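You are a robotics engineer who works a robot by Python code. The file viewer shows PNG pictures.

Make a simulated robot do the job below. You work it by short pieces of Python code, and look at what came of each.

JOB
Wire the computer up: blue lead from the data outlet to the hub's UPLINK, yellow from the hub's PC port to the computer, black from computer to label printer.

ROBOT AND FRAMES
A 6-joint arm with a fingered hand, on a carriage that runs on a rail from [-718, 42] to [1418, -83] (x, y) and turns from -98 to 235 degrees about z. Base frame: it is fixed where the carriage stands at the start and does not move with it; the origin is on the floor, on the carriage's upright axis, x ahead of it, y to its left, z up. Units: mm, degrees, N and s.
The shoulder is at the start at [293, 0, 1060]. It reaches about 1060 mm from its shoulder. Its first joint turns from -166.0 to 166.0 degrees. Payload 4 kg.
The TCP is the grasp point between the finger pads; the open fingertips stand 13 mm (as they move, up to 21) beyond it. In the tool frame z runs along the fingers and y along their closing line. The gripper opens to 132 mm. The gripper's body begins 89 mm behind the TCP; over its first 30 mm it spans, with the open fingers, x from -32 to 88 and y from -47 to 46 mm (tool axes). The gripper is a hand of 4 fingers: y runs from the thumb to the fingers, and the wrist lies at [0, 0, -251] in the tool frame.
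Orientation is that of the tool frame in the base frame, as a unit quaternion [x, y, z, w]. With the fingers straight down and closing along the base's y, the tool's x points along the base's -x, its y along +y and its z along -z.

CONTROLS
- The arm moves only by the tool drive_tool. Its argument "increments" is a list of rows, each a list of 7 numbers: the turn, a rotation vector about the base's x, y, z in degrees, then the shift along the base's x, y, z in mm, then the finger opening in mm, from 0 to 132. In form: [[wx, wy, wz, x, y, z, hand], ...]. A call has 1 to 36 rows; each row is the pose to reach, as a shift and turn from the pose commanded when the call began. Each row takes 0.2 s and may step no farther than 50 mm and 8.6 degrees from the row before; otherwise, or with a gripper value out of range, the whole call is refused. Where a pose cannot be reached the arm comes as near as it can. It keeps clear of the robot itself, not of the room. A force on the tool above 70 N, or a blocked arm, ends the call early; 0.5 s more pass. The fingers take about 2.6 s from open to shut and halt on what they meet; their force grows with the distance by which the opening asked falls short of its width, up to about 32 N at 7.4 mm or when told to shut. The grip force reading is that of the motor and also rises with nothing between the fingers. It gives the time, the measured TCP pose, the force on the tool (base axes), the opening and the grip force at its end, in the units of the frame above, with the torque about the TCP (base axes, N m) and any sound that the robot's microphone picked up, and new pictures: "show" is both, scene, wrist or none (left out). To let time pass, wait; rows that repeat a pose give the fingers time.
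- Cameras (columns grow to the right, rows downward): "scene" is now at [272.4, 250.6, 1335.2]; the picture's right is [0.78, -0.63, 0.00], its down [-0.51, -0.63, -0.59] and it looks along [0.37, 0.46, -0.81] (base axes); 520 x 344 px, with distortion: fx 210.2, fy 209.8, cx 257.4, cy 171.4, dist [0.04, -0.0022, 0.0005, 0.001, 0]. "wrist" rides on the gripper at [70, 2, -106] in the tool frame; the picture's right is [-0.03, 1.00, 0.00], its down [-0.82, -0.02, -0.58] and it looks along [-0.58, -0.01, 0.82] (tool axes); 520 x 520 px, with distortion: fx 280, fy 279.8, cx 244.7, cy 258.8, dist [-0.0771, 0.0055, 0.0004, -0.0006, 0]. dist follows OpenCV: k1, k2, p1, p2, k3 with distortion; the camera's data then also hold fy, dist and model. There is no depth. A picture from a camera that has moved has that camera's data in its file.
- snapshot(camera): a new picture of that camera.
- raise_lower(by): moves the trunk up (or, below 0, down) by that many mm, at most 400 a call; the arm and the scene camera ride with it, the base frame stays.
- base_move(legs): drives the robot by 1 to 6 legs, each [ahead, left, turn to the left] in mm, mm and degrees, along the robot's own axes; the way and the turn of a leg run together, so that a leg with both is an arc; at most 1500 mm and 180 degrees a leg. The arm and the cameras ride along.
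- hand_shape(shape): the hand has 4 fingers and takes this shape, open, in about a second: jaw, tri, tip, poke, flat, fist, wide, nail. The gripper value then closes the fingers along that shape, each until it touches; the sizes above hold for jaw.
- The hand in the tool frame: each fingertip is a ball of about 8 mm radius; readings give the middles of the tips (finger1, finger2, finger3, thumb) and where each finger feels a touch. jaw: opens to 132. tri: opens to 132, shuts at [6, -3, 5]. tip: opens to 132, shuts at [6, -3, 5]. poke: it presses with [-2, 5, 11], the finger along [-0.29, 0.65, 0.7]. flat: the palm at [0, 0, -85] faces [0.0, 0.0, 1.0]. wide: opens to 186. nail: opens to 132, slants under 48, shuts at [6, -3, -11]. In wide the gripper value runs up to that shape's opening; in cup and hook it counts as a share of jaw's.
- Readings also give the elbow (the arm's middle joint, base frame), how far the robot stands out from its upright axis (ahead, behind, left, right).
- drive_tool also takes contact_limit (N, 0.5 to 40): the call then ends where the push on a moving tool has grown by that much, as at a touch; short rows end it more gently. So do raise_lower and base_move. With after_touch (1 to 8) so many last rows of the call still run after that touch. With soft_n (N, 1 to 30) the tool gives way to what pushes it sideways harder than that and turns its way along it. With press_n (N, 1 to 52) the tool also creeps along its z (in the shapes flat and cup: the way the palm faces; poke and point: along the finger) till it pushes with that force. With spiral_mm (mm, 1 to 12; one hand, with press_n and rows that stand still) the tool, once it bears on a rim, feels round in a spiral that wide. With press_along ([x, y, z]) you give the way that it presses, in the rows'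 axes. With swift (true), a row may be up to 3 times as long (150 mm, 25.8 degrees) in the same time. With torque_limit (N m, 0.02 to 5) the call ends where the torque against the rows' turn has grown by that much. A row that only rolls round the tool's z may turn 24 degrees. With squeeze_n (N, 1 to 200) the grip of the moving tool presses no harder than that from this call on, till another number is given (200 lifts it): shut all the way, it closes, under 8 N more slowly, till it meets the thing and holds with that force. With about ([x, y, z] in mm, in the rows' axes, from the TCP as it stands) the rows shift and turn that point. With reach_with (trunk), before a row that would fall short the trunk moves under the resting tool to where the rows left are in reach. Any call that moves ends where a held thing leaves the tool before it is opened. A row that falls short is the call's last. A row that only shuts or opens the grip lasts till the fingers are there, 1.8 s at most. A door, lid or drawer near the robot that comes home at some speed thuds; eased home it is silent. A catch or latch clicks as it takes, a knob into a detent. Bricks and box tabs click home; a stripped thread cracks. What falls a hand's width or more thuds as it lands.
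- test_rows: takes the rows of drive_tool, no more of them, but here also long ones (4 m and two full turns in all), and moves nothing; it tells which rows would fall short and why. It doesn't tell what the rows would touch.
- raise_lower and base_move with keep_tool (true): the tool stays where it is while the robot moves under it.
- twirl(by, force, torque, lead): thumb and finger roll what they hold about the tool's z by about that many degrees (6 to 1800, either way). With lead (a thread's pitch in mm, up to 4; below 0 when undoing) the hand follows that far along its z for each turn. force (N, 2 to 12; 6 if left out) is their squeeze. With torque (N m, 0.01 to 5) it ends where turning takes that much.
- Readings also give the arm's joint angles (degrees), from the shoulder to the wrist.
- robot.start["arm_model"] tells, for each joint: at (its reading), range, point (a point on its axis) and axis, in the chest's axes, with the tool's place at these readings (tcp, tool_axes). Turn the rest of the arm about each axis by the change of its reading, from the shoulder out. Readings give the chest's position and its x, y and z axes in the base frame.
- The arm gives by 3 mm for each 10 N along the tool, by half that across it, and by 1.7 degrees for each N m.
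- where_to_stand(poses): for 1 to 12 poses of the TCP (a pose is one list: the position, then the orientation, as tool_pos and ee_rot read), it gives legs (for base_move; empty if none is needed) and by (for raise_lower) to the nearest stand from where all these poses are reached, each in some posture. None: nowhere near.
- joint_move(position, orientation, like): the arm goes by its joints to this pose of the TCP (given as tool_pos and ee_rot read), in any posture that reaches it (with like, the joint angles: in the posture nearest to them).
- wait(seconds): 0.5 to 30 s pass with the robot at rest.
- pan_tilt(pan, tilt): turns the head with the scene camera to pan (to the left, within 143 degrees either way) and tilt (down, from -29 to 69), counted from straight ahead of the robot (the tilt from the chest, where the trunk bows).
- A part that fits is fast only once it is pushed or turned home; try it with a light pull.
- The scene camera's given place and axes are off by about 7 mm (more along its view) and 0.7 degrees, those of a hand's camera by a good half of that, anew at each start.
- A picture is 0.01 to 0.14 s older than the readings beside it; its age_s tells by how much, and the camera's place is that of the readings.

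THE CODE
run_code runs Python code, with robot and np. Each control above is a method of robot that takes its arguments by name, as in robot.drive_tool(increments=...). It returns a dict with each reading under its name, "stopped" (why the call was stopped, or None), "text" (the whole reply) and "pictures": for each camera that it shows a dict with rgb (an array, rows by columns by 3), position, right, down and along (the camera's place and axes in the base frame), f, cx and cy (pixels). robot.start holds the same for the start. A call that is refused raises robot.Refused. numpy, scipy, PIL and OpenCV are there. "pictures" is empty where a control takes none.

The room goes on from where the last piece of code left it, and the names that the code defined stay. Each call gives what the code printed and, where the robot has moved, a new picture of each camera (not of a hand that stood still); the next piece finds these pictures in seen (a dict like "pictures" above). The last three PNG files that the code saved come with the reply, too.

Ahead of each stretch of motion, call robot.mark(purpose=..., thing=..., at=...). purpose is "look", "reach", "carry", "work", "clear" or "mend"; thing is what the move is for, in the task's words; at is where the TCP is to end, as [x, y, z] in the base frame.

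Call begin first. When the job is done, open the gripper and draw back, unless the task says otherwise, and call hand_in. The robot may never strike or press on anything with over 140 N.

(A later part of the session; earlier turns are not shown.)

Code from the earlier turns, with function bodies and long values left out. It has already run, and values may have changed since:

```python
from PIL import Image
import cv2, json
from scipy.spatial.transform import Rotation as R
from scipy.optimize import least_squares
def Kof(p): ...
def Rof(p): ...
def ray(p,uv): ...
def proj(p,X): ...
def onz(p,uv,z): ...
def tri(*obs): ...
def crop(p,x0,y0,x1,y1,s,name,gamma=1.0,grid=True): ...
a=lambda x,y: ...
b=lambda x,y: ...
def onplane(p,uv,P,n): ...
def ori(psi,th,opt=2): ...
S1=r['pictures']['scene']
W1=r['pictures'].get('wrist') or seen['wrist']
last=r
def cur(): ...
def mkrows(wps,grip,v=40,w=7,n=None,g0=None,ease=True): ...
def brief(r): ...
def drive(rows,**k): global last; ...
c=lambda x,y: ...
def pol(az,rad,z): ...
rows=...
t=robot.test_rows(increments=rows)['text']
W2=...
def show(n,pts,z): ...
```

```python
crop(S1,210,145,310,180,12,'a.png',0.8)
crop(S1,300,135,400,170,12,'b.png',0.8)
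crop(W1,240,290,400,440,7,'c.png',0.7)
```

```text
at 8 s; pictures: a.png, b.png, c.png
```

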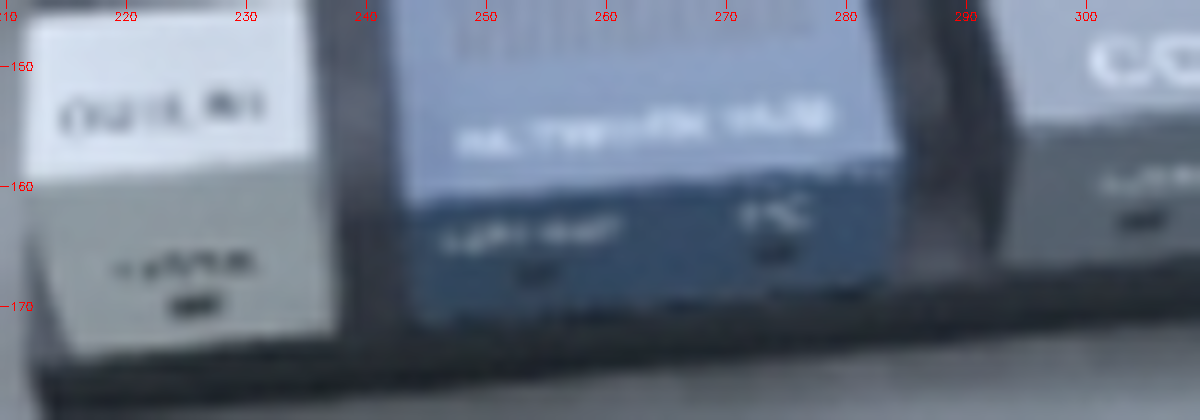

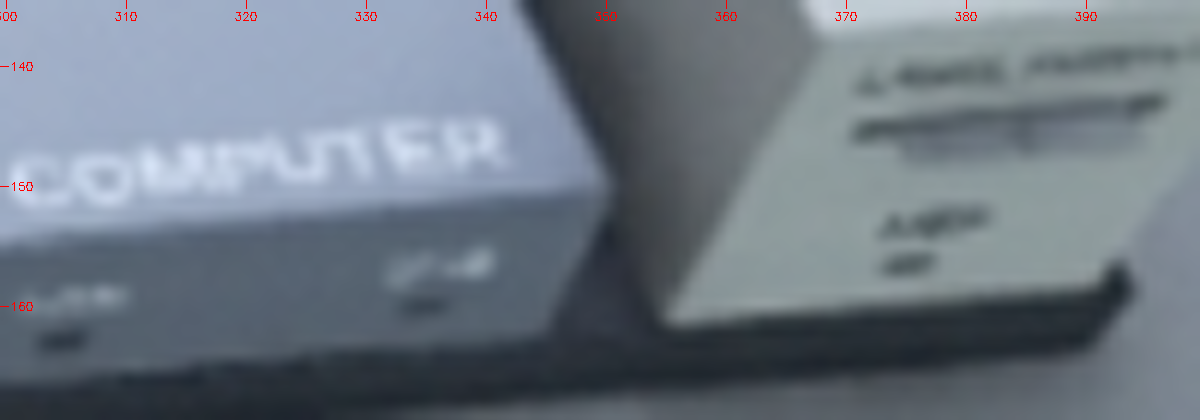

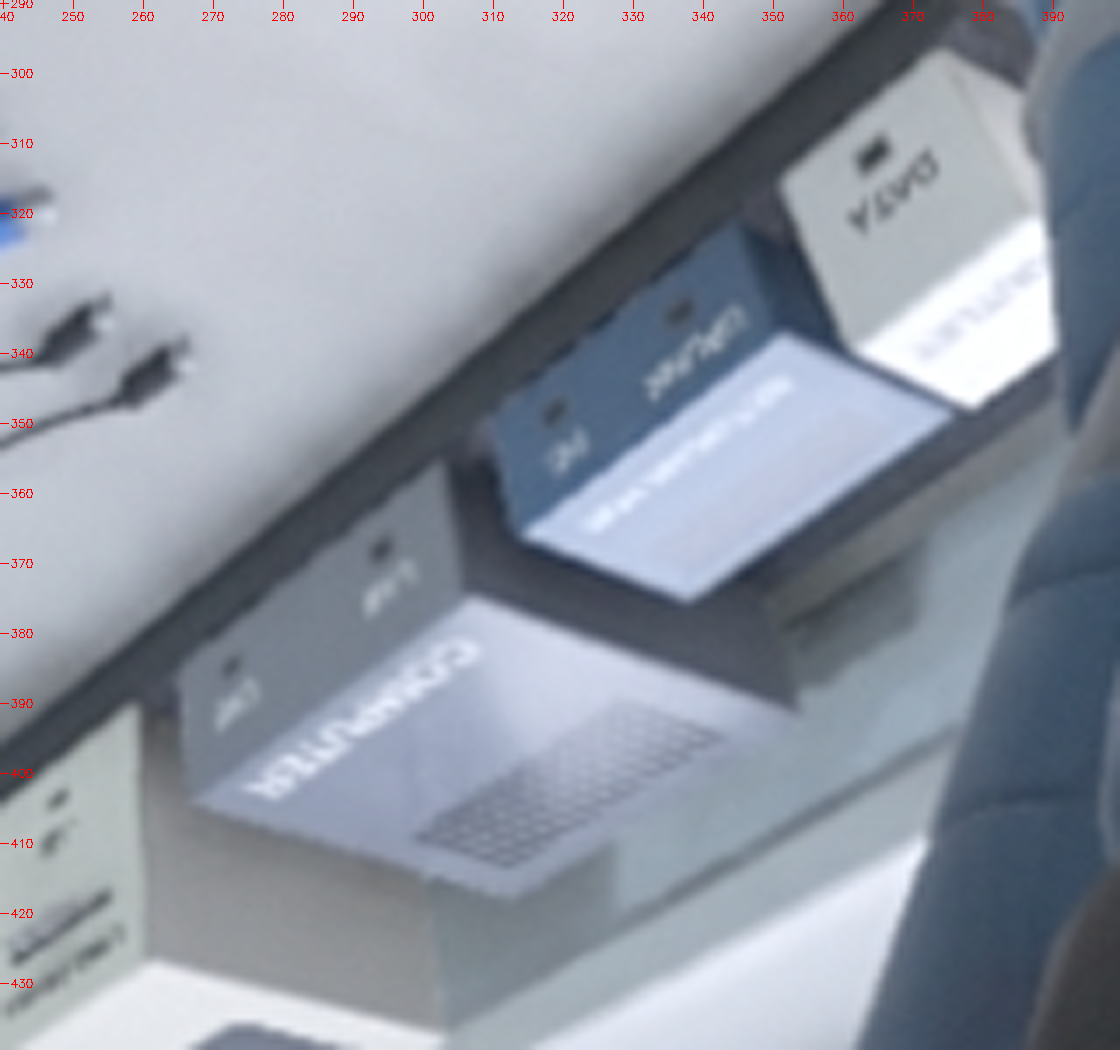

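```python
robot.mark(purpose="reach",thing="blue lead, near plug",at=[544,507,850])
last=robot.hand_shape(shape='tip');print(last['text'])
W3=robot.snapshot(camera='wrist')['pictures']['wrist']
S3=robot.snapshot(camera='scene')['pictures']['scene']
crop(S3,260,130,380,270,7,'a.png',0.7)
```

```text
time: 8.9
tool_pos: [544.8, 506.6, 848.9]
ee_rot: [0.268, 0.963, 0.0, 0.002]
wrist_force: [0.2, 0.8, -0.2]
wrist_torque: [0.0, 0.0, 0.01]
finger_gap: 125.3
finger_force: 0.1
shape: tip
fingertips: [[17.6, 73.5, 6.0], [-17.9, 73.7, 6.0], [-17.8, -73.6, 6.1], [18.1, -72.3, 5.9]]
joint angles: [-58.9, 22.6, 0.0, 135.7, -0.4, 21.7, 30.5]
elbow: [542.5, 331.6, 1435.8]
trunk travel left (down, up): [-375.0, 253.0]
robot x, y, heading: [284.6, -16.1, 30.1]
stands out: [1171.0, 1074.0, 825.0, 932.0]
chest position: [537.3, 131.5, 1059.7]
chest axes: [[0.8644, 0.5027, 0.0], [-0.5027, 0.8644, 0.0], [0.0, 0.0, 1.0]]
head pan, tilt: [50.8, 53.8]
at 9 s; pictures: scene, wrist, a.png
```

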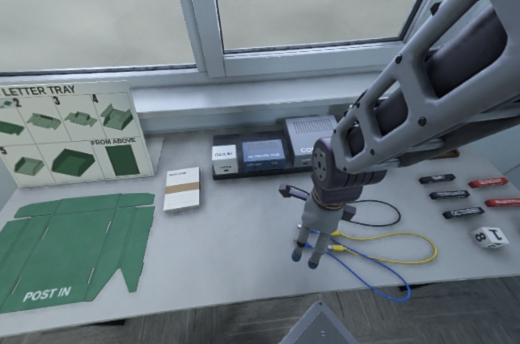

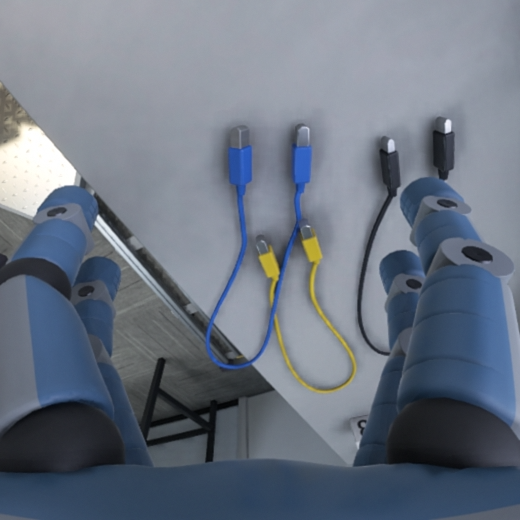

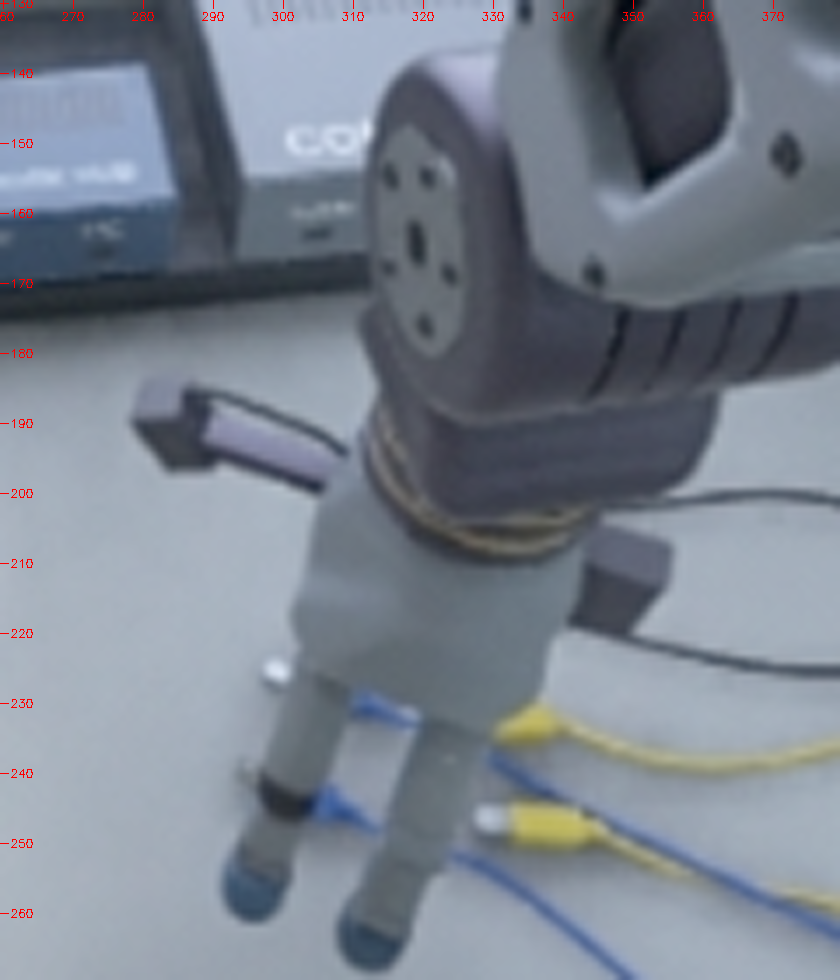

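```python
p0,r0=cur()
Xb=onplane(S3,(349,212),p0,r0.as_matrix()[:,1]);print('box in tool',r0.inv().apply(Xb-p0))
Xb=onplane(S3,(284,190),p0,r0.as_matrix()[:,1]);print('cam in tool',r0.inv().apply(Xb-p0))
rows=mkrows([([553,499,825],ori(239,0)),([560,492,795],ori(148,0,1))],30,w=8.2)
t=robot.test_rows(increments=rows)['text'];print(len(rows),t)
if t.startswith('every'):
    robot.mark(purpose="reach",thing="blue lead, near plug",at=[560,492,795])
    drive(rows,show='both')
    W4=last['pictures']['wrist'];S4=last['pictures']['scene'];r4=last
    Image.fromarray(W4['rgb']).resize((1040,1040),Image.BICUBIC).save('a.png')
```

```text
box in tool [ -51.39    0.   -123.71]
cam in tool [  74.45   -0.   -123.88]
24 every row is in reach
fingertips at the last pose, as now bent (base frame): [[535.0, 420.0, 789.0], [505.0, 439.0, 789.0], [583.0, 564.0, 789.0], [614.0, 546.0, 790.0]]
stopped None | time 14.1 | tool_pos [558.9, 490.5, 793.4] | ee_rot [0.961, -0.275, 0.002, 0.001] | wrist_force [-0.3, 0.2, -0.3] | wrist_torque [-0.03, -0.01, 0.0] | finger_gap 30.2 | finger_force 0.2 | fingertips [[17.8, 22.6, 5.1], [-18.5, 23.1, 5.5], [-17.6, -23.1, 4.9], [18.3, -23.4, 4.6]] | joint angles [-56.5, 30.3, 0.0, 138.1, -0.8, 11.8, -150.5] | 
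  > joints allow a turn about the tool's z of: [320.0, -20.0]
at 14 s; pictures: scene, wrist, a.png
```

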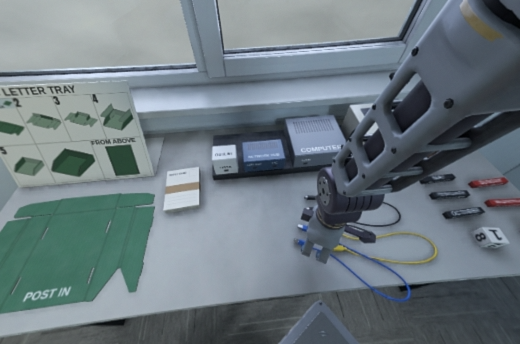

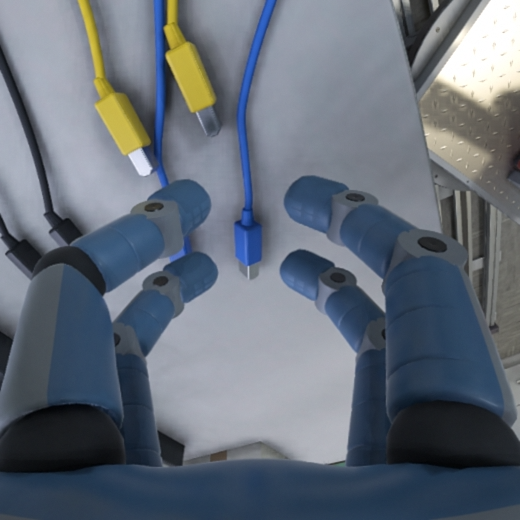

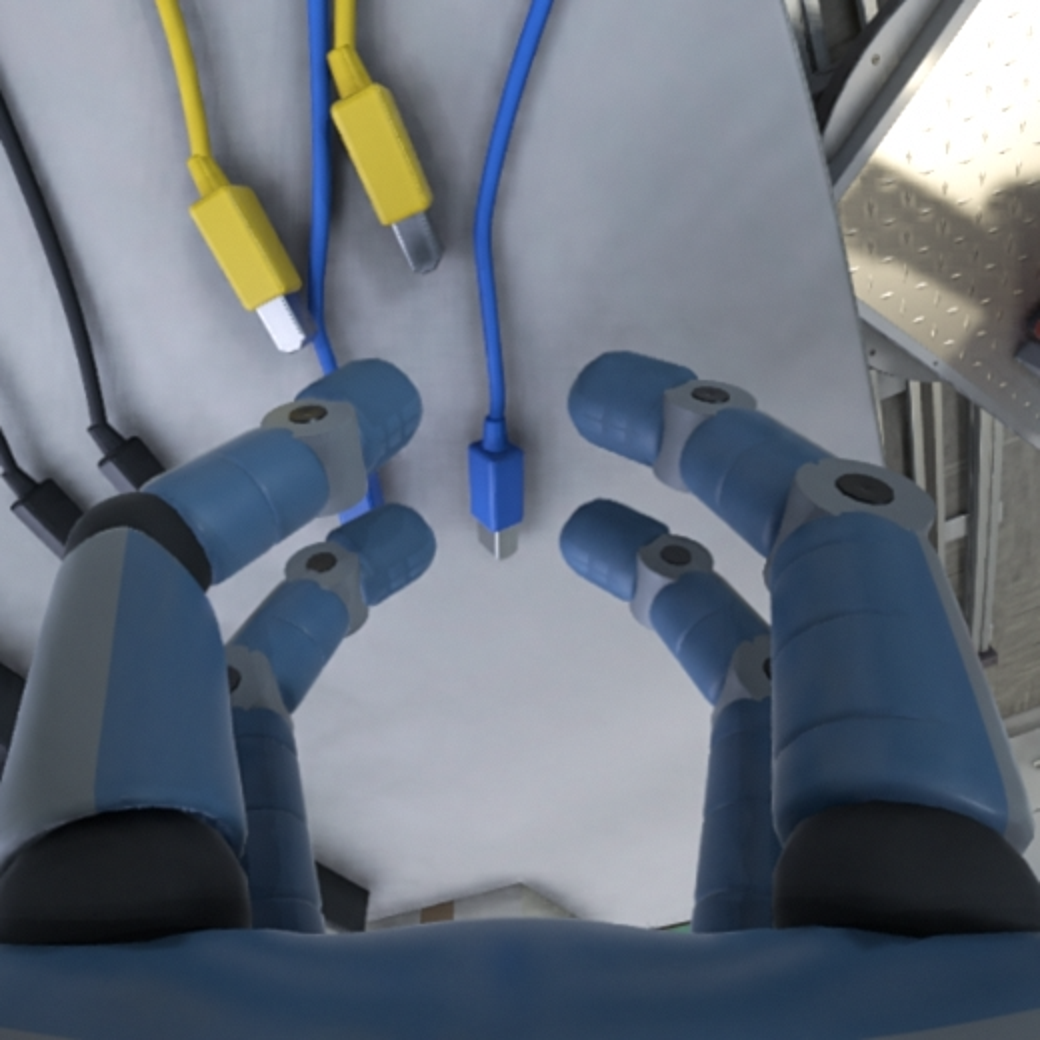

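```python
crop(W4,215,195,285,290,11,'a.png',0.8)
crop(W4,85,15,235,185,6,'b.png',0.9)
crop(W4,0,200,100,290,10,'c.png',0.6)
```

```text
at 14 s; pictures: a.png, b.png, c.png
```

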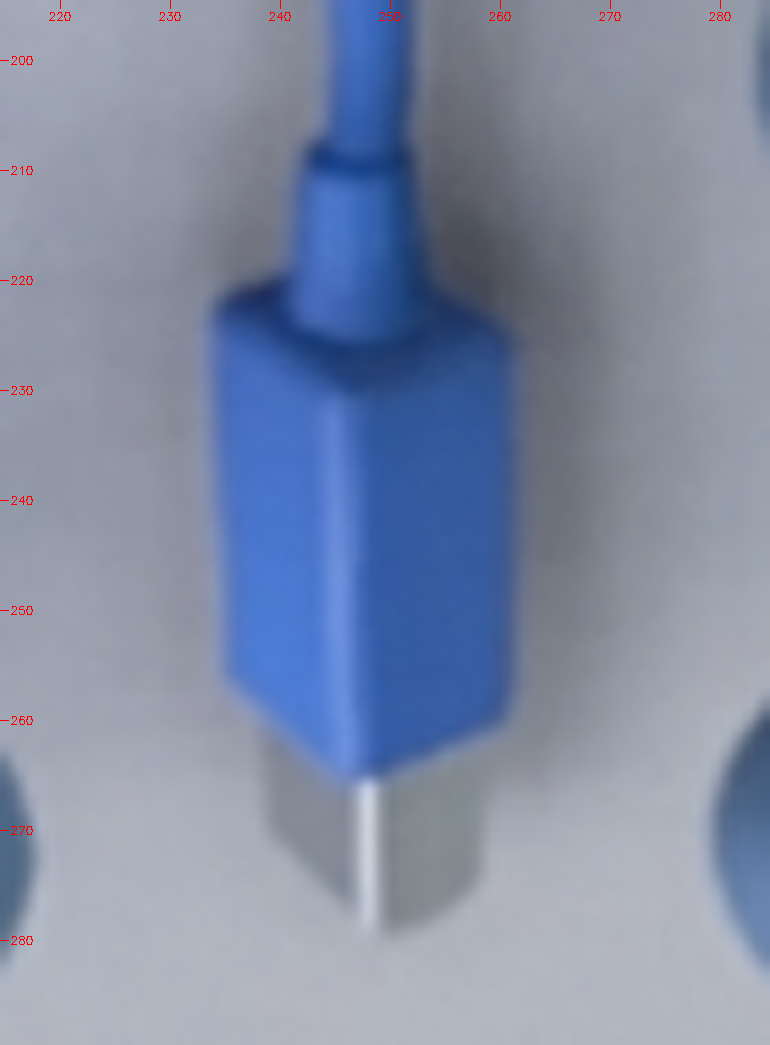

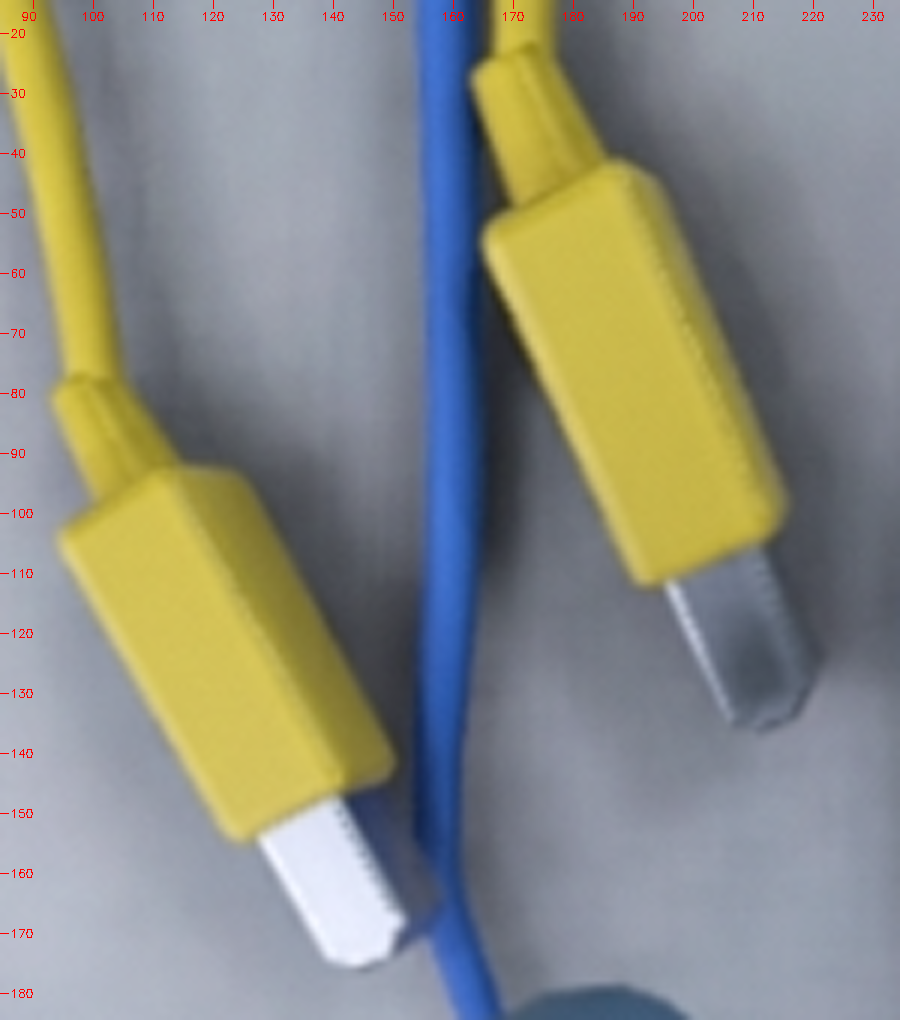

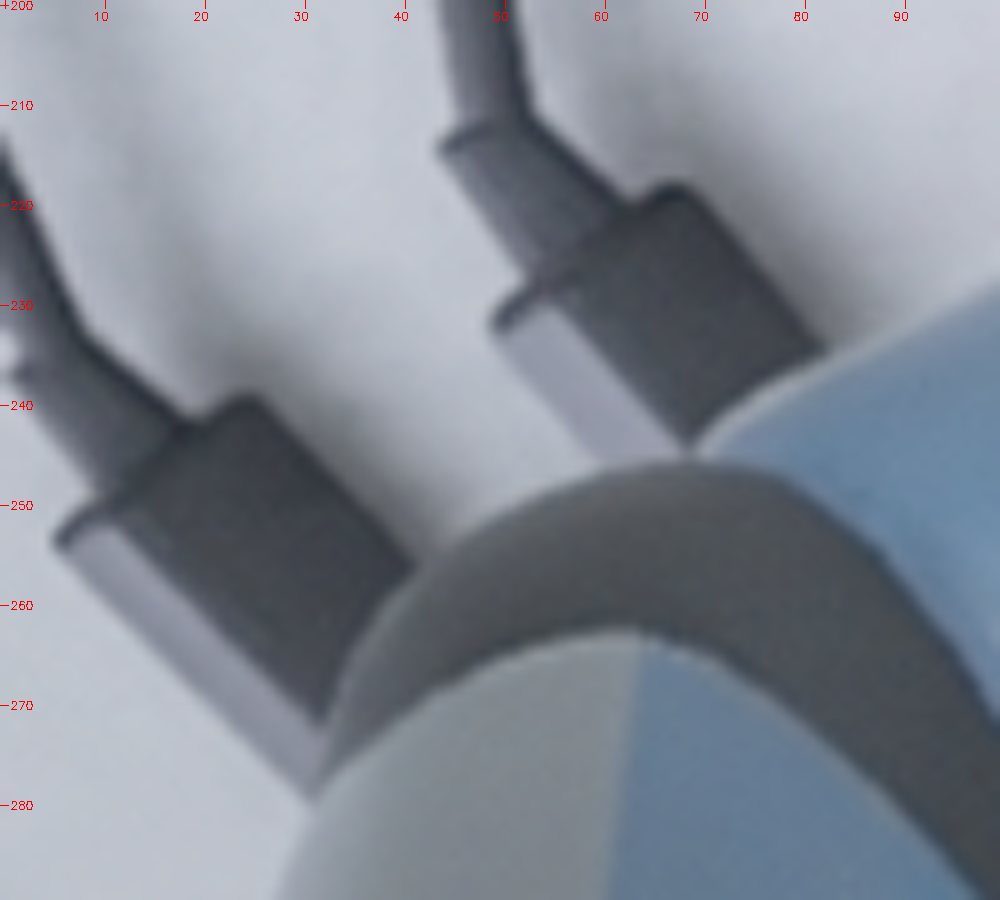

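```python
def corr(p,e):
    q=dict(p);Rc=Rof(p).T
    q['position']=np.array(p['position'])+Rc@e[:3]
    M=Rc@R.from_rotvec(np.radians(e[3:6])).as_matrix()
    q['right'],q['down'],q['along']=M.T;return q
def prot(psi,roll,pitch=0): return R.from_euler('ZYX',[psi,-pitch,roll],degrees=True)
def corner(code,dims):
    s=np.array([1 if code[0]=='F' else -1,1 if code[1]=='L' else -1,1 if code[2]=='T' else -1]);return s*np.array(dims)/2
OBS={
'bA':[(W2,dict(FLT=(228,147),FRT=(241,148.7),FRB=(251.3,145),RLT=(229.3,183),RRT=(241.5,185),RRB=(251.3,180.5))),(W4,dict(RRB=(234,222),RRT=(246,230.5),RLT=(261.3,225),FRB=(235,256.5),FRT=(247,266),FLT=(261,260)))],
'yA':[(W2,dict(FLT=(258.3,255.7),FRT=(271,252),RRT=(279,273.5),RLT=(267,277.5),FRB=(269.5,244.5))),(W4,dict(RRT=(164.5,53),RLT=(186,41),FRT=(191,113),FLT=(212,103.5),RLB=(193,43),FLB=(216.5,100)))],
'yB':[(W2,dict(FLT=(302.3,240),FRT=(315.5,236.3),RRT=(322.5,257.5),RLT=(310,262),FRB=(313,228.5))),(W4,dict(RRT=(93.5,103.5),RLT=(112,92),FRT=(123,155.5),FLT=(141,145.5),RLB=(124.5,93),FLB=(151,143)))],
'bB':[(W2,dict(FLT=(295,147),FRT=(311.3,145.7),RRT=(309.3,181.7),RLT=(294,183),FLB=(292.5,143)))],
'kA':[(W2,dict(FLT=(389,154),FRT=(397.7,151),RRT=(400.5,185.5),FLB=(379.5,149.5))),(W4,dict(RRT=(48.5,232.3),RLT=(54.5,229),RLB=(68,218)))],
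'kB':[(W2,dict(FLT=(445.3,134.5),FRT=(454,131.5),RRT=(453.7,168),FLB=(433,131),RLB=(433.7,165.5))),(W4,dict(RRT=(4.7,254),RLT=(10,251),RLB=(25,239)))]}
init=dict(bA=[540,504,738,148,-33,0],yA=[630,477,738,167,0,0],yB=[636,520,738,167,0,0],bB=[561,545,738,151,0,0],kA=[603,606,738,169,0,0],kB=[611,649,738,169,0,0])
names=list(OBS)
def res(x,full=False):
    e=x[:6];zt=x[6];dj=x[7:10];du=x[10:13];out=list(e[:3]/3)+list(e[3:]/.35)
    for i,n in enumerate(names):
        q=x[13+6*i:19+6*i];Rp=prot(q[3],q[4],q[5]);dims=du if n[0]=='k' else dj
        for p,o in OBS[n]:
            pc=corr(p,e);X=np.array([q[:3]+Rp.apply(corner(k,dims)) for k in o])
            out+=list(((proj(pc,X)-np.array(list(o.values())))/.6).ravel())
        low=q[2]-abs(np.sin(np.radians(q[4])))*dims[1]/2-abs(np.cos(np.radians(q[4])))*dims[2]/2
        out+=[(low-zt)/.5,q[5]/1.5]
    return np.array(out)
x0=np.r_[np.zeros(6),730,28,12,14,30,8,16,np.concatenate([init[n] for n in names])]
s=least_squares(res,x0);x=s.x
cov=np.linalg.inv(s.jac.T@s.jac);sd=np.sqrt(np.diag(cov))
print('rms',np.sqrt(np.mean(s.fun**2)),'e',x[:6],sd[:6],'zt',x[6],sd[6],x[7:13])
for i,n in enumerate(names):print(n,x[13+6*i:19+6*i],sd[13+6*i:19+6*i])
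E=x[:6]
p0,r0=cur()
for ee in(np.zeros(6),E): print(proj(corr(W4,ee),p0+r0.apply(np.array(last['fingertips']))))
```

```text
rms 0.6721739499058091 e [-0.51  4.54  3.2  -0.26  0.    0.01] [0.68 2.09 2.59 0.22 0.24 0.3 ] zt 750.83486546425 3.8493180179256252 [25.05 10.72 12.31 26.55  6.01 13.48]
bA [537.06 504.77 758.46 147.96 -34.6   -1.14] [0.31 0.26 3.71 0.58 1.27 0.81]
yA [622.08 479.24 756.94 167.86   3.37   0.03] [1.08 0.51 3.86 0.55 1.08 0.78]
yB [625.67 518.39 758.04 169.24   1.1    5.18] [1.13 0.6  3.81 0.64 1.26 0.79]
bB [559.23 541.72 756.97 151.64   0.03  -0.29] [0.45 0.71 3.86 0.98 2.45 1.25]
kA [596.21 595.67 757.72 169.14   5.08   0.43] [0.93 1.43 3.78 1.03 2.   1.03]
kB [603.41 633.6  757.82 169.42   5.49   0.04] [1.17 1.94 3.78 1.06 1.97 0.97]
[[298.56 203.17]
 [293.33 268.79]
 [202.72 269.84]
 [193.07 204.85]]
[[301.12 189.79]
 [295.43 258.67]
 [202.75 259.72]
 [192.86 191.49]]
at 14 s; pictures: none, as the robot has not moved
```

```python
sn=robot.snapshot(camera='wrist');W5=sn['pictures']['wrist']
print({k:v for k,v in sn.items() if k not in('pictures','text')})
for W in (W2,W3,W4,W5): print(W['position'],W['along'].round(4).tolist(),W['age_s'])
def shift(A,B,box):
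    x0,y0,x1,y1=box
    g=lambda p:cv2.cvtColor(p['rgb'][y0:y1,x0:x1],cv2.COLOR_RGB2GRAY).astype(np.float32)
    return cv2.phaseCorrelate(g(A),g(B),cv2.createHanningWindow((x1-x0,y1-y0),cv2.CV_32F))
print(shift(W4,W5,(80,10,240,170)),shift(W2,W3,(215,110,335,210)))
for n in names:
    if len(OBS[n])==2:
        o1,o2=OBS[n][0][1],OBS[n][1][1]
        for k in o1:
            if k in o2: print(n,k,*tri((W2,o1[k]),(W4,o2[k])))
```

```text
{'stopped': None, 'taken': ''}
[484.1 543.  955.4] [0.4885, -0.3113, -0.8152] 0.047
[484.1 543.  955.7] [0.4885, -0.3111, -0.8153] 0.026
[616.6 454.5 901.8] [-0.4799, 0.313, -0.8196] 0.038
[616.6 454.5 901.8] [-0.4799, 0.313, -0.8196] 0.038
((0.0065652243418981016, 0.004564978990359236), 0.9875250618159771) ((-0.10073135177072601, -0.04737338699624161), 0.8942689188321431)
bA FLT [519.13 505.66 746.5 ] [0.67 0.67]
bA FRT [523.96 513.84 752.75] [0.6 0.6]
bA FRB [528.22 520.42 741.56] [0.21 0.21]
bA RLT [541.99 491.39 746.8 ] [0.56 0.56]
bA RRT [546.63 499.72 752.58] [0.5 0.5]
bA RRB [550.98 505.96 741.85] [0.49 0.49]
yA FLT [613.24 475.57 746.31] [0.17 0.17]
yA FRT [615.75 487.18 746.35] [0.03 0.03]
yA RRT [643.32 481.11 744.22] [0.36 0.36]
yA RLT [641.01 469.42 745.03] [0.67 0.67]
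yB FLT [617.89 517.6  749.7 ] [0.72 0.72]
yB FRT [619.72 528.86 750.94] [0.61 0.61]
yB RRT [647.24 524.61 746.22] [0.61 0.61]
yB RLT [645.25 512.74 746.74] [0.6 0.6]
kA RRT [613.95 605.19 750.27] [0.84 0.84]
kB RRT [621.66 645.87 751.2 ] [1.21 1.21]
kB RLB [620.4  638.46 736.57] [1.16 1.16]
at 14 s; pictures: none, as the robot has not moved
```

```python
E=np.zeros(6)
def dv(psi): return np.array([np.cos(np.radians(psi)),np.sin(np.radians(psi)),0])
def lv(psi): return dv(psi+90)
Z=np.array([0,0,1.])
psi=148;C=np.array([535.1,505.9,0])
T=C-23*dv(psi)
robot.mark(purpose="reach",thing="blue lead, near plug",at=[T[0],T[1],746])
drive(mkrows([(T+Z*762,ori(psi,0,1))],26,v=15))
drive([[0,0,0,0,0,-k,26] for k in (4,8,11,14,17,20,23)],contact_limit=4,show='wrist')
print(last['text'])
W6=last['pictures']['wrist'];crop(W6,150,170,350,350,5,'a.png',0.9)
```

```text
stopped None | time 15.4 | tool_pos [555.5, 494.8, 762.3] | ee_rot [0.961, -0.277, 0.001, 0.001] | wrist_force [0.1, -0.3, 0.0] | wrist_torque [0.0, 0.04, -0.02] | finger_gap 25.1 | finger_force 0.1 | fingertips [[18.0, 21.2, 4.9], [-17.9, 20.8, 4.8], [-18.4, -20.7, 5.7], [18.7, -20.7, 6.9]] | joint angles [-57.2, 35.3, 0.0, 137.3, -1.4, 7.6, -149.3] | 
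  > joints allow a turn about the tool's z of: [320.0, -20.0]
stopped stopped in row 4: the force on the tool changed by as much as was asked; the commanded pose now lies on the row's line, as far along as the tool got | time 16.8 | tool_pos [556.0, 495.5, 754.3] | ee_rot [0.961, -0.277, 0.001, 0.001] | wrist_force [-0.4, 0.6, 0.2] | wrist_torque [0.03, 0.05, 0.01] | finger_gap 25.0 | finger_force 0.0 | fingertips [[18.0, 21.2, 4.9], [-17.9, 20.8, 4.8], [-18.4, -20.7, 5.7], [18.7, -20.7, 6.9]] | joint angles [-57.1, 36.7, 0.0, 137.1, -1.4, 6.3, -149.3] | 
  > touch: [-, [-20.8, 20.1, 16.0], [-21.9, -23.1, 12.6], -]
  > joints allow a turn about the tool's z of: [330.0, -20.0]
  > stopped in row 4: the force on the tool changed by as much as was asked; the commanded pose now lies on the row's line, as far along as the tool got
time: 16.8
tool_pos: [556.0, 495.5, 754.3]
ee_rot: [0.961, -0.277, 0.001, 0.001]
wrist_force: [-0.4, 0.6, 0.2]
wrist_torque: [0.03, 0.05, 0.01]
finger_gap: 25.0
finger_force: 0.0
shape: tip
fingertips: [[18.0, 21.2, 4.9], [-17.9, 20.8, 4.8], [-18.4, -20.7, 5.7], [18.7, -20.7, 6.9]]
touch: [-, [-20.8, 20.1, 16.0], [-21.9, -23.1, 12.6], -]
joint angles: [-57.1, 36.7, 0.0, 137.1, -1.4, 6.3, -149.3]
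elbow: [549.1, 416.4, 1377.0]
joints allow a turn about the tool's z of: [330.0, -20.0]
trunk travel left (down, up): [-375.0, 253.0]
robot x, y, heading: [284.6, -16.1, 30.1]
stands out: [1171.0, 1074.0, 825.0, 932.0]
chest position: [537.3, 131.4, 1059.7]
chest axes: [[0.8644, 0.5028, 0.0], [-0.5028, 0.8644, 0.0], [0.0, 0.0, 1.0]]
head pan, tilt: [50.8, 53.8]
stopped in row 4: the force on the tool changed by as much as was asked; the commanded pose now lies on the row's line, as far along as the tool got
at 17 s; pictures: scene, wrist, a.png
```

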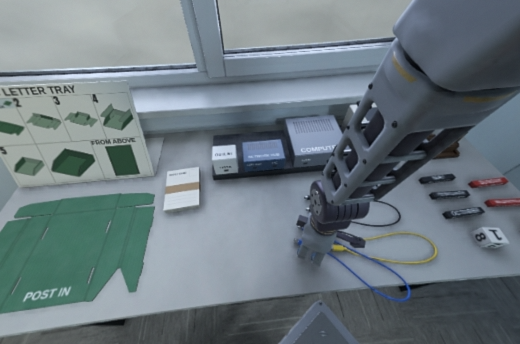

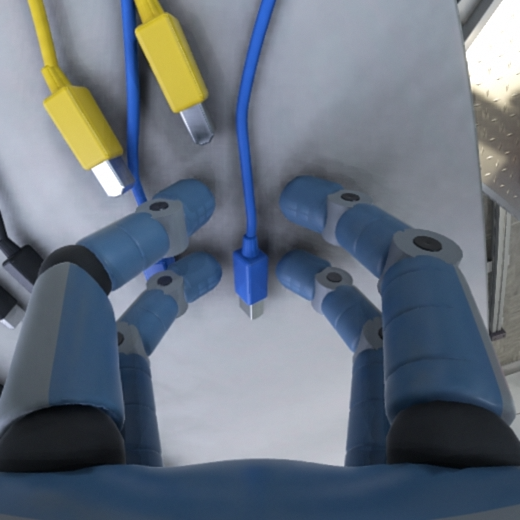

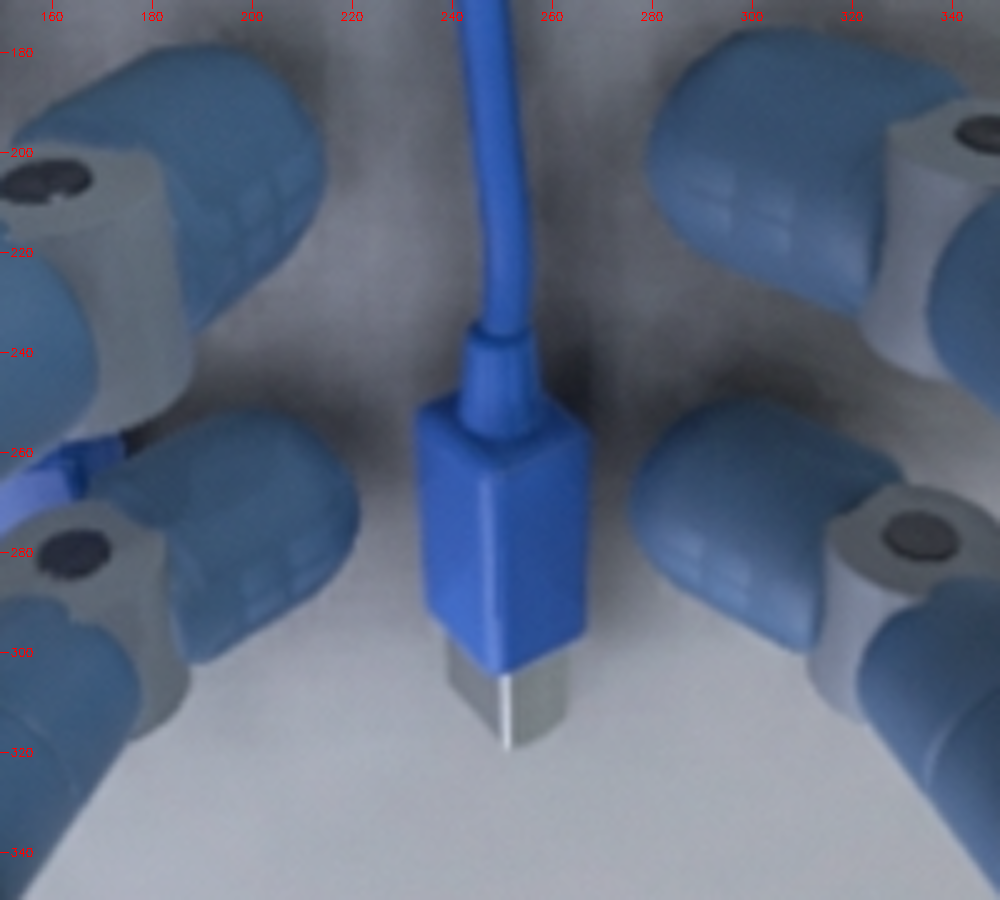

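```python
crop(W6,30,0,230,210,5,'b.png',0.9)
OBS['bA'].append((W6,dict(RRB=(233,251.5),RRT=(247.5,264.5),RLT=(267.5,256),FRB=(235,291),FRT=(249,305),FLT=(266.5,296.5))))
def res2(x):
    r_=res(x)
    r_[-0:]=r_
    return np.r_[r_,(x[6]-740.8)/.7]
s=least_squares(res2,x,loss='soft_l1');x=s.x
cov=np.linalg.inv(s.jac.T@s.jac);sd=np.sqrt(np.diag(cov))
print('rms',np.sqrt(np.mean(s.fun**2)),'e',x[:6],sd[:6],'zt',x[6],sd[6],x[7:13])
for i,n in enumerate(names):print(n,x[13+6*i:19+6*i],sd[13+6*i:19+6*i])
```

```text
rms 0.8495166916382413 e [-1.16  1.61  0.43 -0.19  0.22  0.42] [0.8  0.83 1.91 0.24 0.32 0.48] zt 740.7658019964547 0.6893853748388223 [26.74 11.45 12.95 27.93  6.2  14.55]
bA [536.03 505.77 749.19 147.7  -33.57  -1.01] [0.28 0.29 0.8  0.73 1.15 0.79]
yA [626.12 478.1  746.7  167.42   3.73  -0.14] [0.79 0.79 0.96 0.8  1.5  0.95]
yB [630.01 519.82 748.24 169.51   1.48   6.59] [0.87 0.84 0.91 0.89 1.59 1.13]
bB [559.92 544.58 747.2  151.45  -0.39   0.03] [0.58 0.55 0.91 1.1  2.63 1.33]
kA [599.12 601.39 748.31 169.37   4.36   0.22] [1.2  1.06 0.8  1.21 2.07 1.07]
kB [606.98 641.38 748.44 169.21   4.93  -0.23] [1.59 1.4  0.81 1.24 2.21 1.01]
at 17 s; pictures: b.png
```

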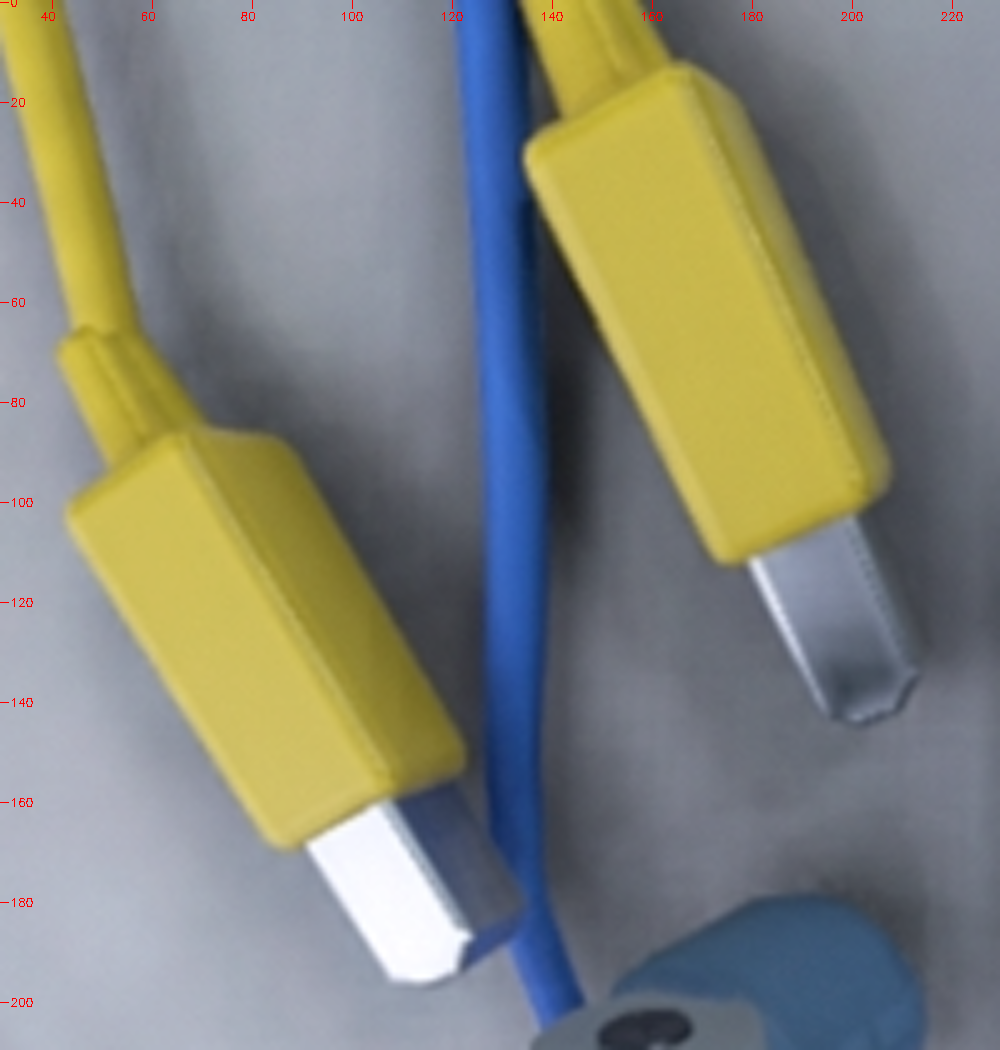

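```python
E=x[:6].copy();ZT=740.8
def srows(psi,pts,g): return [[0,0,0,*map(float,s_*lv(psi)+z_*Z),g] for s_,z_ in pts]
robot.mark(purpose="work",thing="blue lead: lay the near plug flat",at=list(cur()[0]+28*lv(148)+12*Z))
drive(srows(148,[(1,5),(4,10),(9,12),(14,12),(19,12),(24,12),(28,12.5)],26),contact_limit=8,show='wrist')
W7=last['pictures']['wrist'];crop(W7,120,150,340,370,5,'a.png',0.9)
```

```text
stopped None | time 18.8 | tool_pos [540.2, 471.2, 767.0] | ee_rot [0.961, -0.277, 0.002, 0.0] | wrist_force [0.2, 0.1, 1.3] | wrist_torque [0.01, -0.01, -0.01] | finger_gap 25.0 | finger_force 0.2 | fingertips [[18.0, 21.2, 4.9], [-17.9, 20.8, 4.8], [-18.4, -20.7, 5.7], [18.7, -20.7, 6.9]] | joint angles [-59.6, 33.8, 0.0, 141.1, -1.9, 5.1, -146.3] | 
  > joints allow a turn about the tool's z of: [330.0, -30.0]
at 19 s; pictures: scene, wrist, a.png
```

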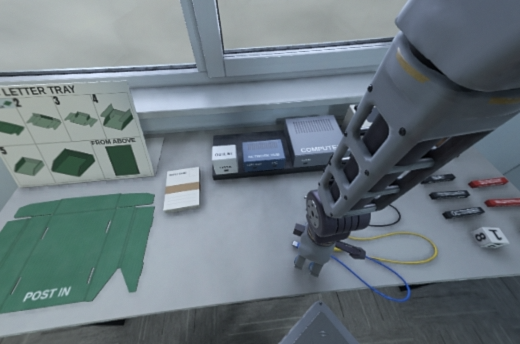

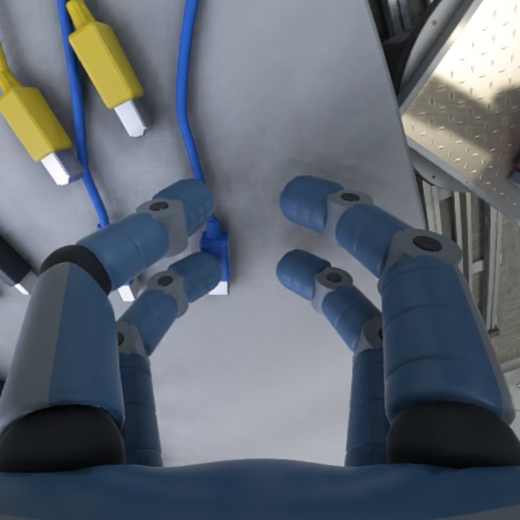

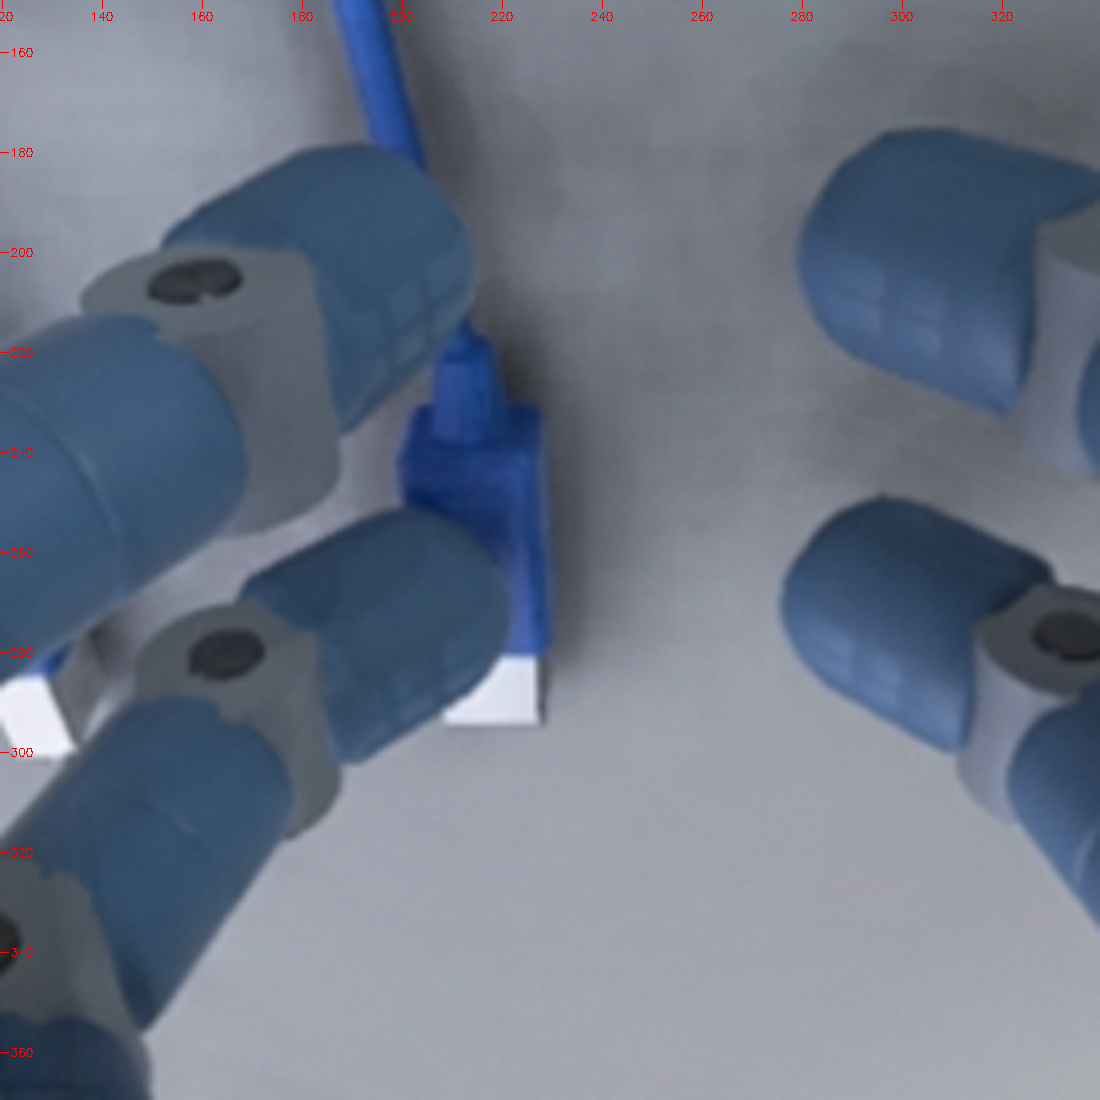

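```python
DJ=[27.5,13.6,11.8]   # flat: length, width, height
def fitplug(obs,dims,q0,fixz=None,roll=None,sz=.5):
    def f(q):
        Rp=prot(q[3],q[4],q[5]);out=[]
        for p,o in obs:
            X=np.array([q[:3]+Rp.apply(corner(k,dims)) for k in o]);out+=list(((proj(corr(p,E),X)-np.array(list(o.values())))/.7).ravel())
        if fixz is not None: out+=[(q[2]-fixz)/sz,q[5]/1.]
        if roll is not None: out+=[(q[4]-roll)/3]
        return np.array(out)
    s=least_squares(f,q0);print('fit',s.x,'rms',np.sqrt(np.mean(s.fun**2)).round(2));return s.x
q=fitplug([(W7,dict(RRT=(199.5,241),RLT=(226,240),FLT=(227.5,280.5),RLB=(228,230.5)))],DJ,[530,497,747,148,0,0],ZT+5.9,0)
pc=corr(W7,E);print(onz(pc,(213,218),ZT+8),onz(pc,(217.5,294),ZT+9))
p0,r0=cur();print('rel',(q[:3]-p0)@dv(148),(q[:3]-p0)@lv(148))
```

```text
fit [530.78 497.37 746.42 145.78   0.36  -0.41] rms 0.99
[550.98 483.26 748.8 ] [509.75 511.4  749.8 ]
rel 21.856629999757764 -17.201442619989372
at 19 s; pictures: none, as the robot has not moved
```

```python
psi=145.8;T=np.r_[q[:2],754.6]-23*dv(psi)
p0,r0=cur()
robot.mark(purpose="reach",thing="blue lead, near plug",at=list(T))
mid=T.copy();mid[2]=p0[2]-2;mid+=3*lv(psi)
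drive(mkrows([(mid,ori(psi,0,1)),(T,ori(psi,0,1))],26,v=7),contact_limit=5)
drive([[0,0,0,0,0,0,6]]*3,show='wrist')
W8=last['pictures']['wrist'];crop(W8,150,160,350,360,5,'a.png',0.9)
```

```text
stopped stopped in row 6: the force on the tool changed by as much as was asked; the commanded pose now lies on the row's line, as far along as the tool got | time 20.9 | tool_pos [550.4, 485.7, 755.0] | ee_rot [0.957, -0.291, -0.002, 0.0] | wrist_force [0.3, -0.2, 0.3] | wrist_torque [-0.06, 0.01, -0.01] | finger_gap 25.0 | finger_force 0.1 | fingertips [[18.0, 21.2, 4.9], [-17.9, 20.8, 4.8], [-18.4, -20.7, 5.7], [18.7, -20.7, 6.9]] | joint angles [-57.7, 36.4, 0.0, 138.7, 2.8, 4.9, -151.0] | 
  > touch: [[21.1, 20.4, 15.3], -, -, -]
  > joints allow a turn about the tool's z of: [330.0, -20.0]
  > stopped in row 6: the force on the tool changed by as much as was asked; the commanded pose now lies on the row's line, as far along as the tool got
stopped None | time 22.0 | tool_pos [549.6, 485.2, 753.5] | ee_rot [0.957, -0.291, -0.002, 0.0] | wrist_force [-0.1, 0.0, 0.7] | wrist_torque [0.0, 0.04, 0.01] | finger_gap 8.1 | finger_force 16.6 | fingertips [[17.7, 6.2, 2.1], [-18.0, 10.1, 4.3], [-17.5, -12.4, 5.5], [18.3, -6.4, 2.5]] | joint angles [-57.7, 36.3, 0.0, 138.9, 2.9, 4.8, -151.1] | 
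  > mean force: [0.09, -0.28, 0.55]
  > touch: [-, [-19.0, 5.3, 2.9], [-16.9, -7.4, 5.5], -]
  > joints allow a turn about the tool's z of: [330.0, -20.0]
at 22 s; pictures: scene, wrist, a.png
```

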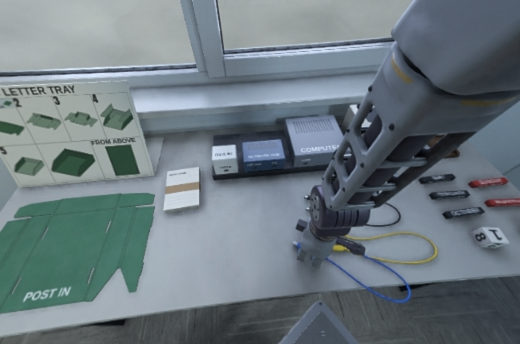

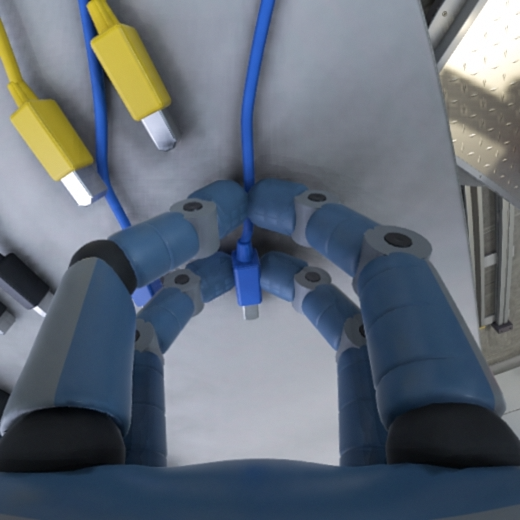

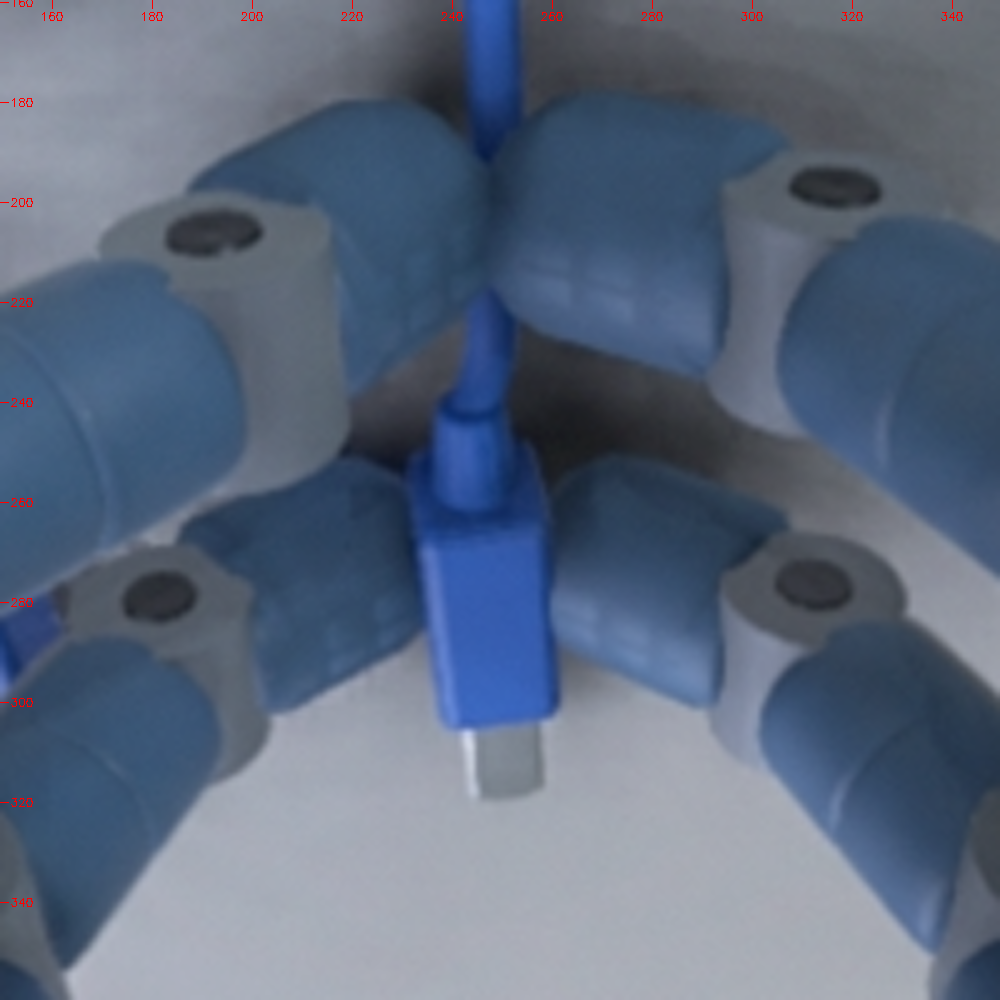

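```python
robot.mark(purpose="mend",thing="blue lead: near plug rolled back on its side",at=list(cur()[0]+2*Z))
drive([[0,0,0,0,0,1,18],[0,0,0,0,0,2,18],[0,0,0,0,0,2,18]],show='wrist')
W9=last['pictures']['wrist'];crop(W9,150,160,350,360,5,'a.png',0.9)
```

```text
stopped None | time 23.2 | tool_pos [549.7, 485.2, 756.3] | ee_rot [0.957, -0.291, -0.002, 0.0] | wrist_force [0.1, 0.1, -0.7] | wrist_torque [-0.02, 0.03, 0.0] | finger_gap 18.3 | finger_force 0.0 | fingertips [[18.7, 16.5, 4.9], [-18.5, 16.7, 4.9], [-17.5, -16.9, 6.2], [17.8, -16.7, 4.6]] | joint angles [-57.7, 36.0, 0.0, 138.9, 2.9, 5.1, -151.0] | 
  > joints allow a turn about the tool's z of: [330.0, -20.0]
at 23 s; pictures: scene, wrist, a.png
```

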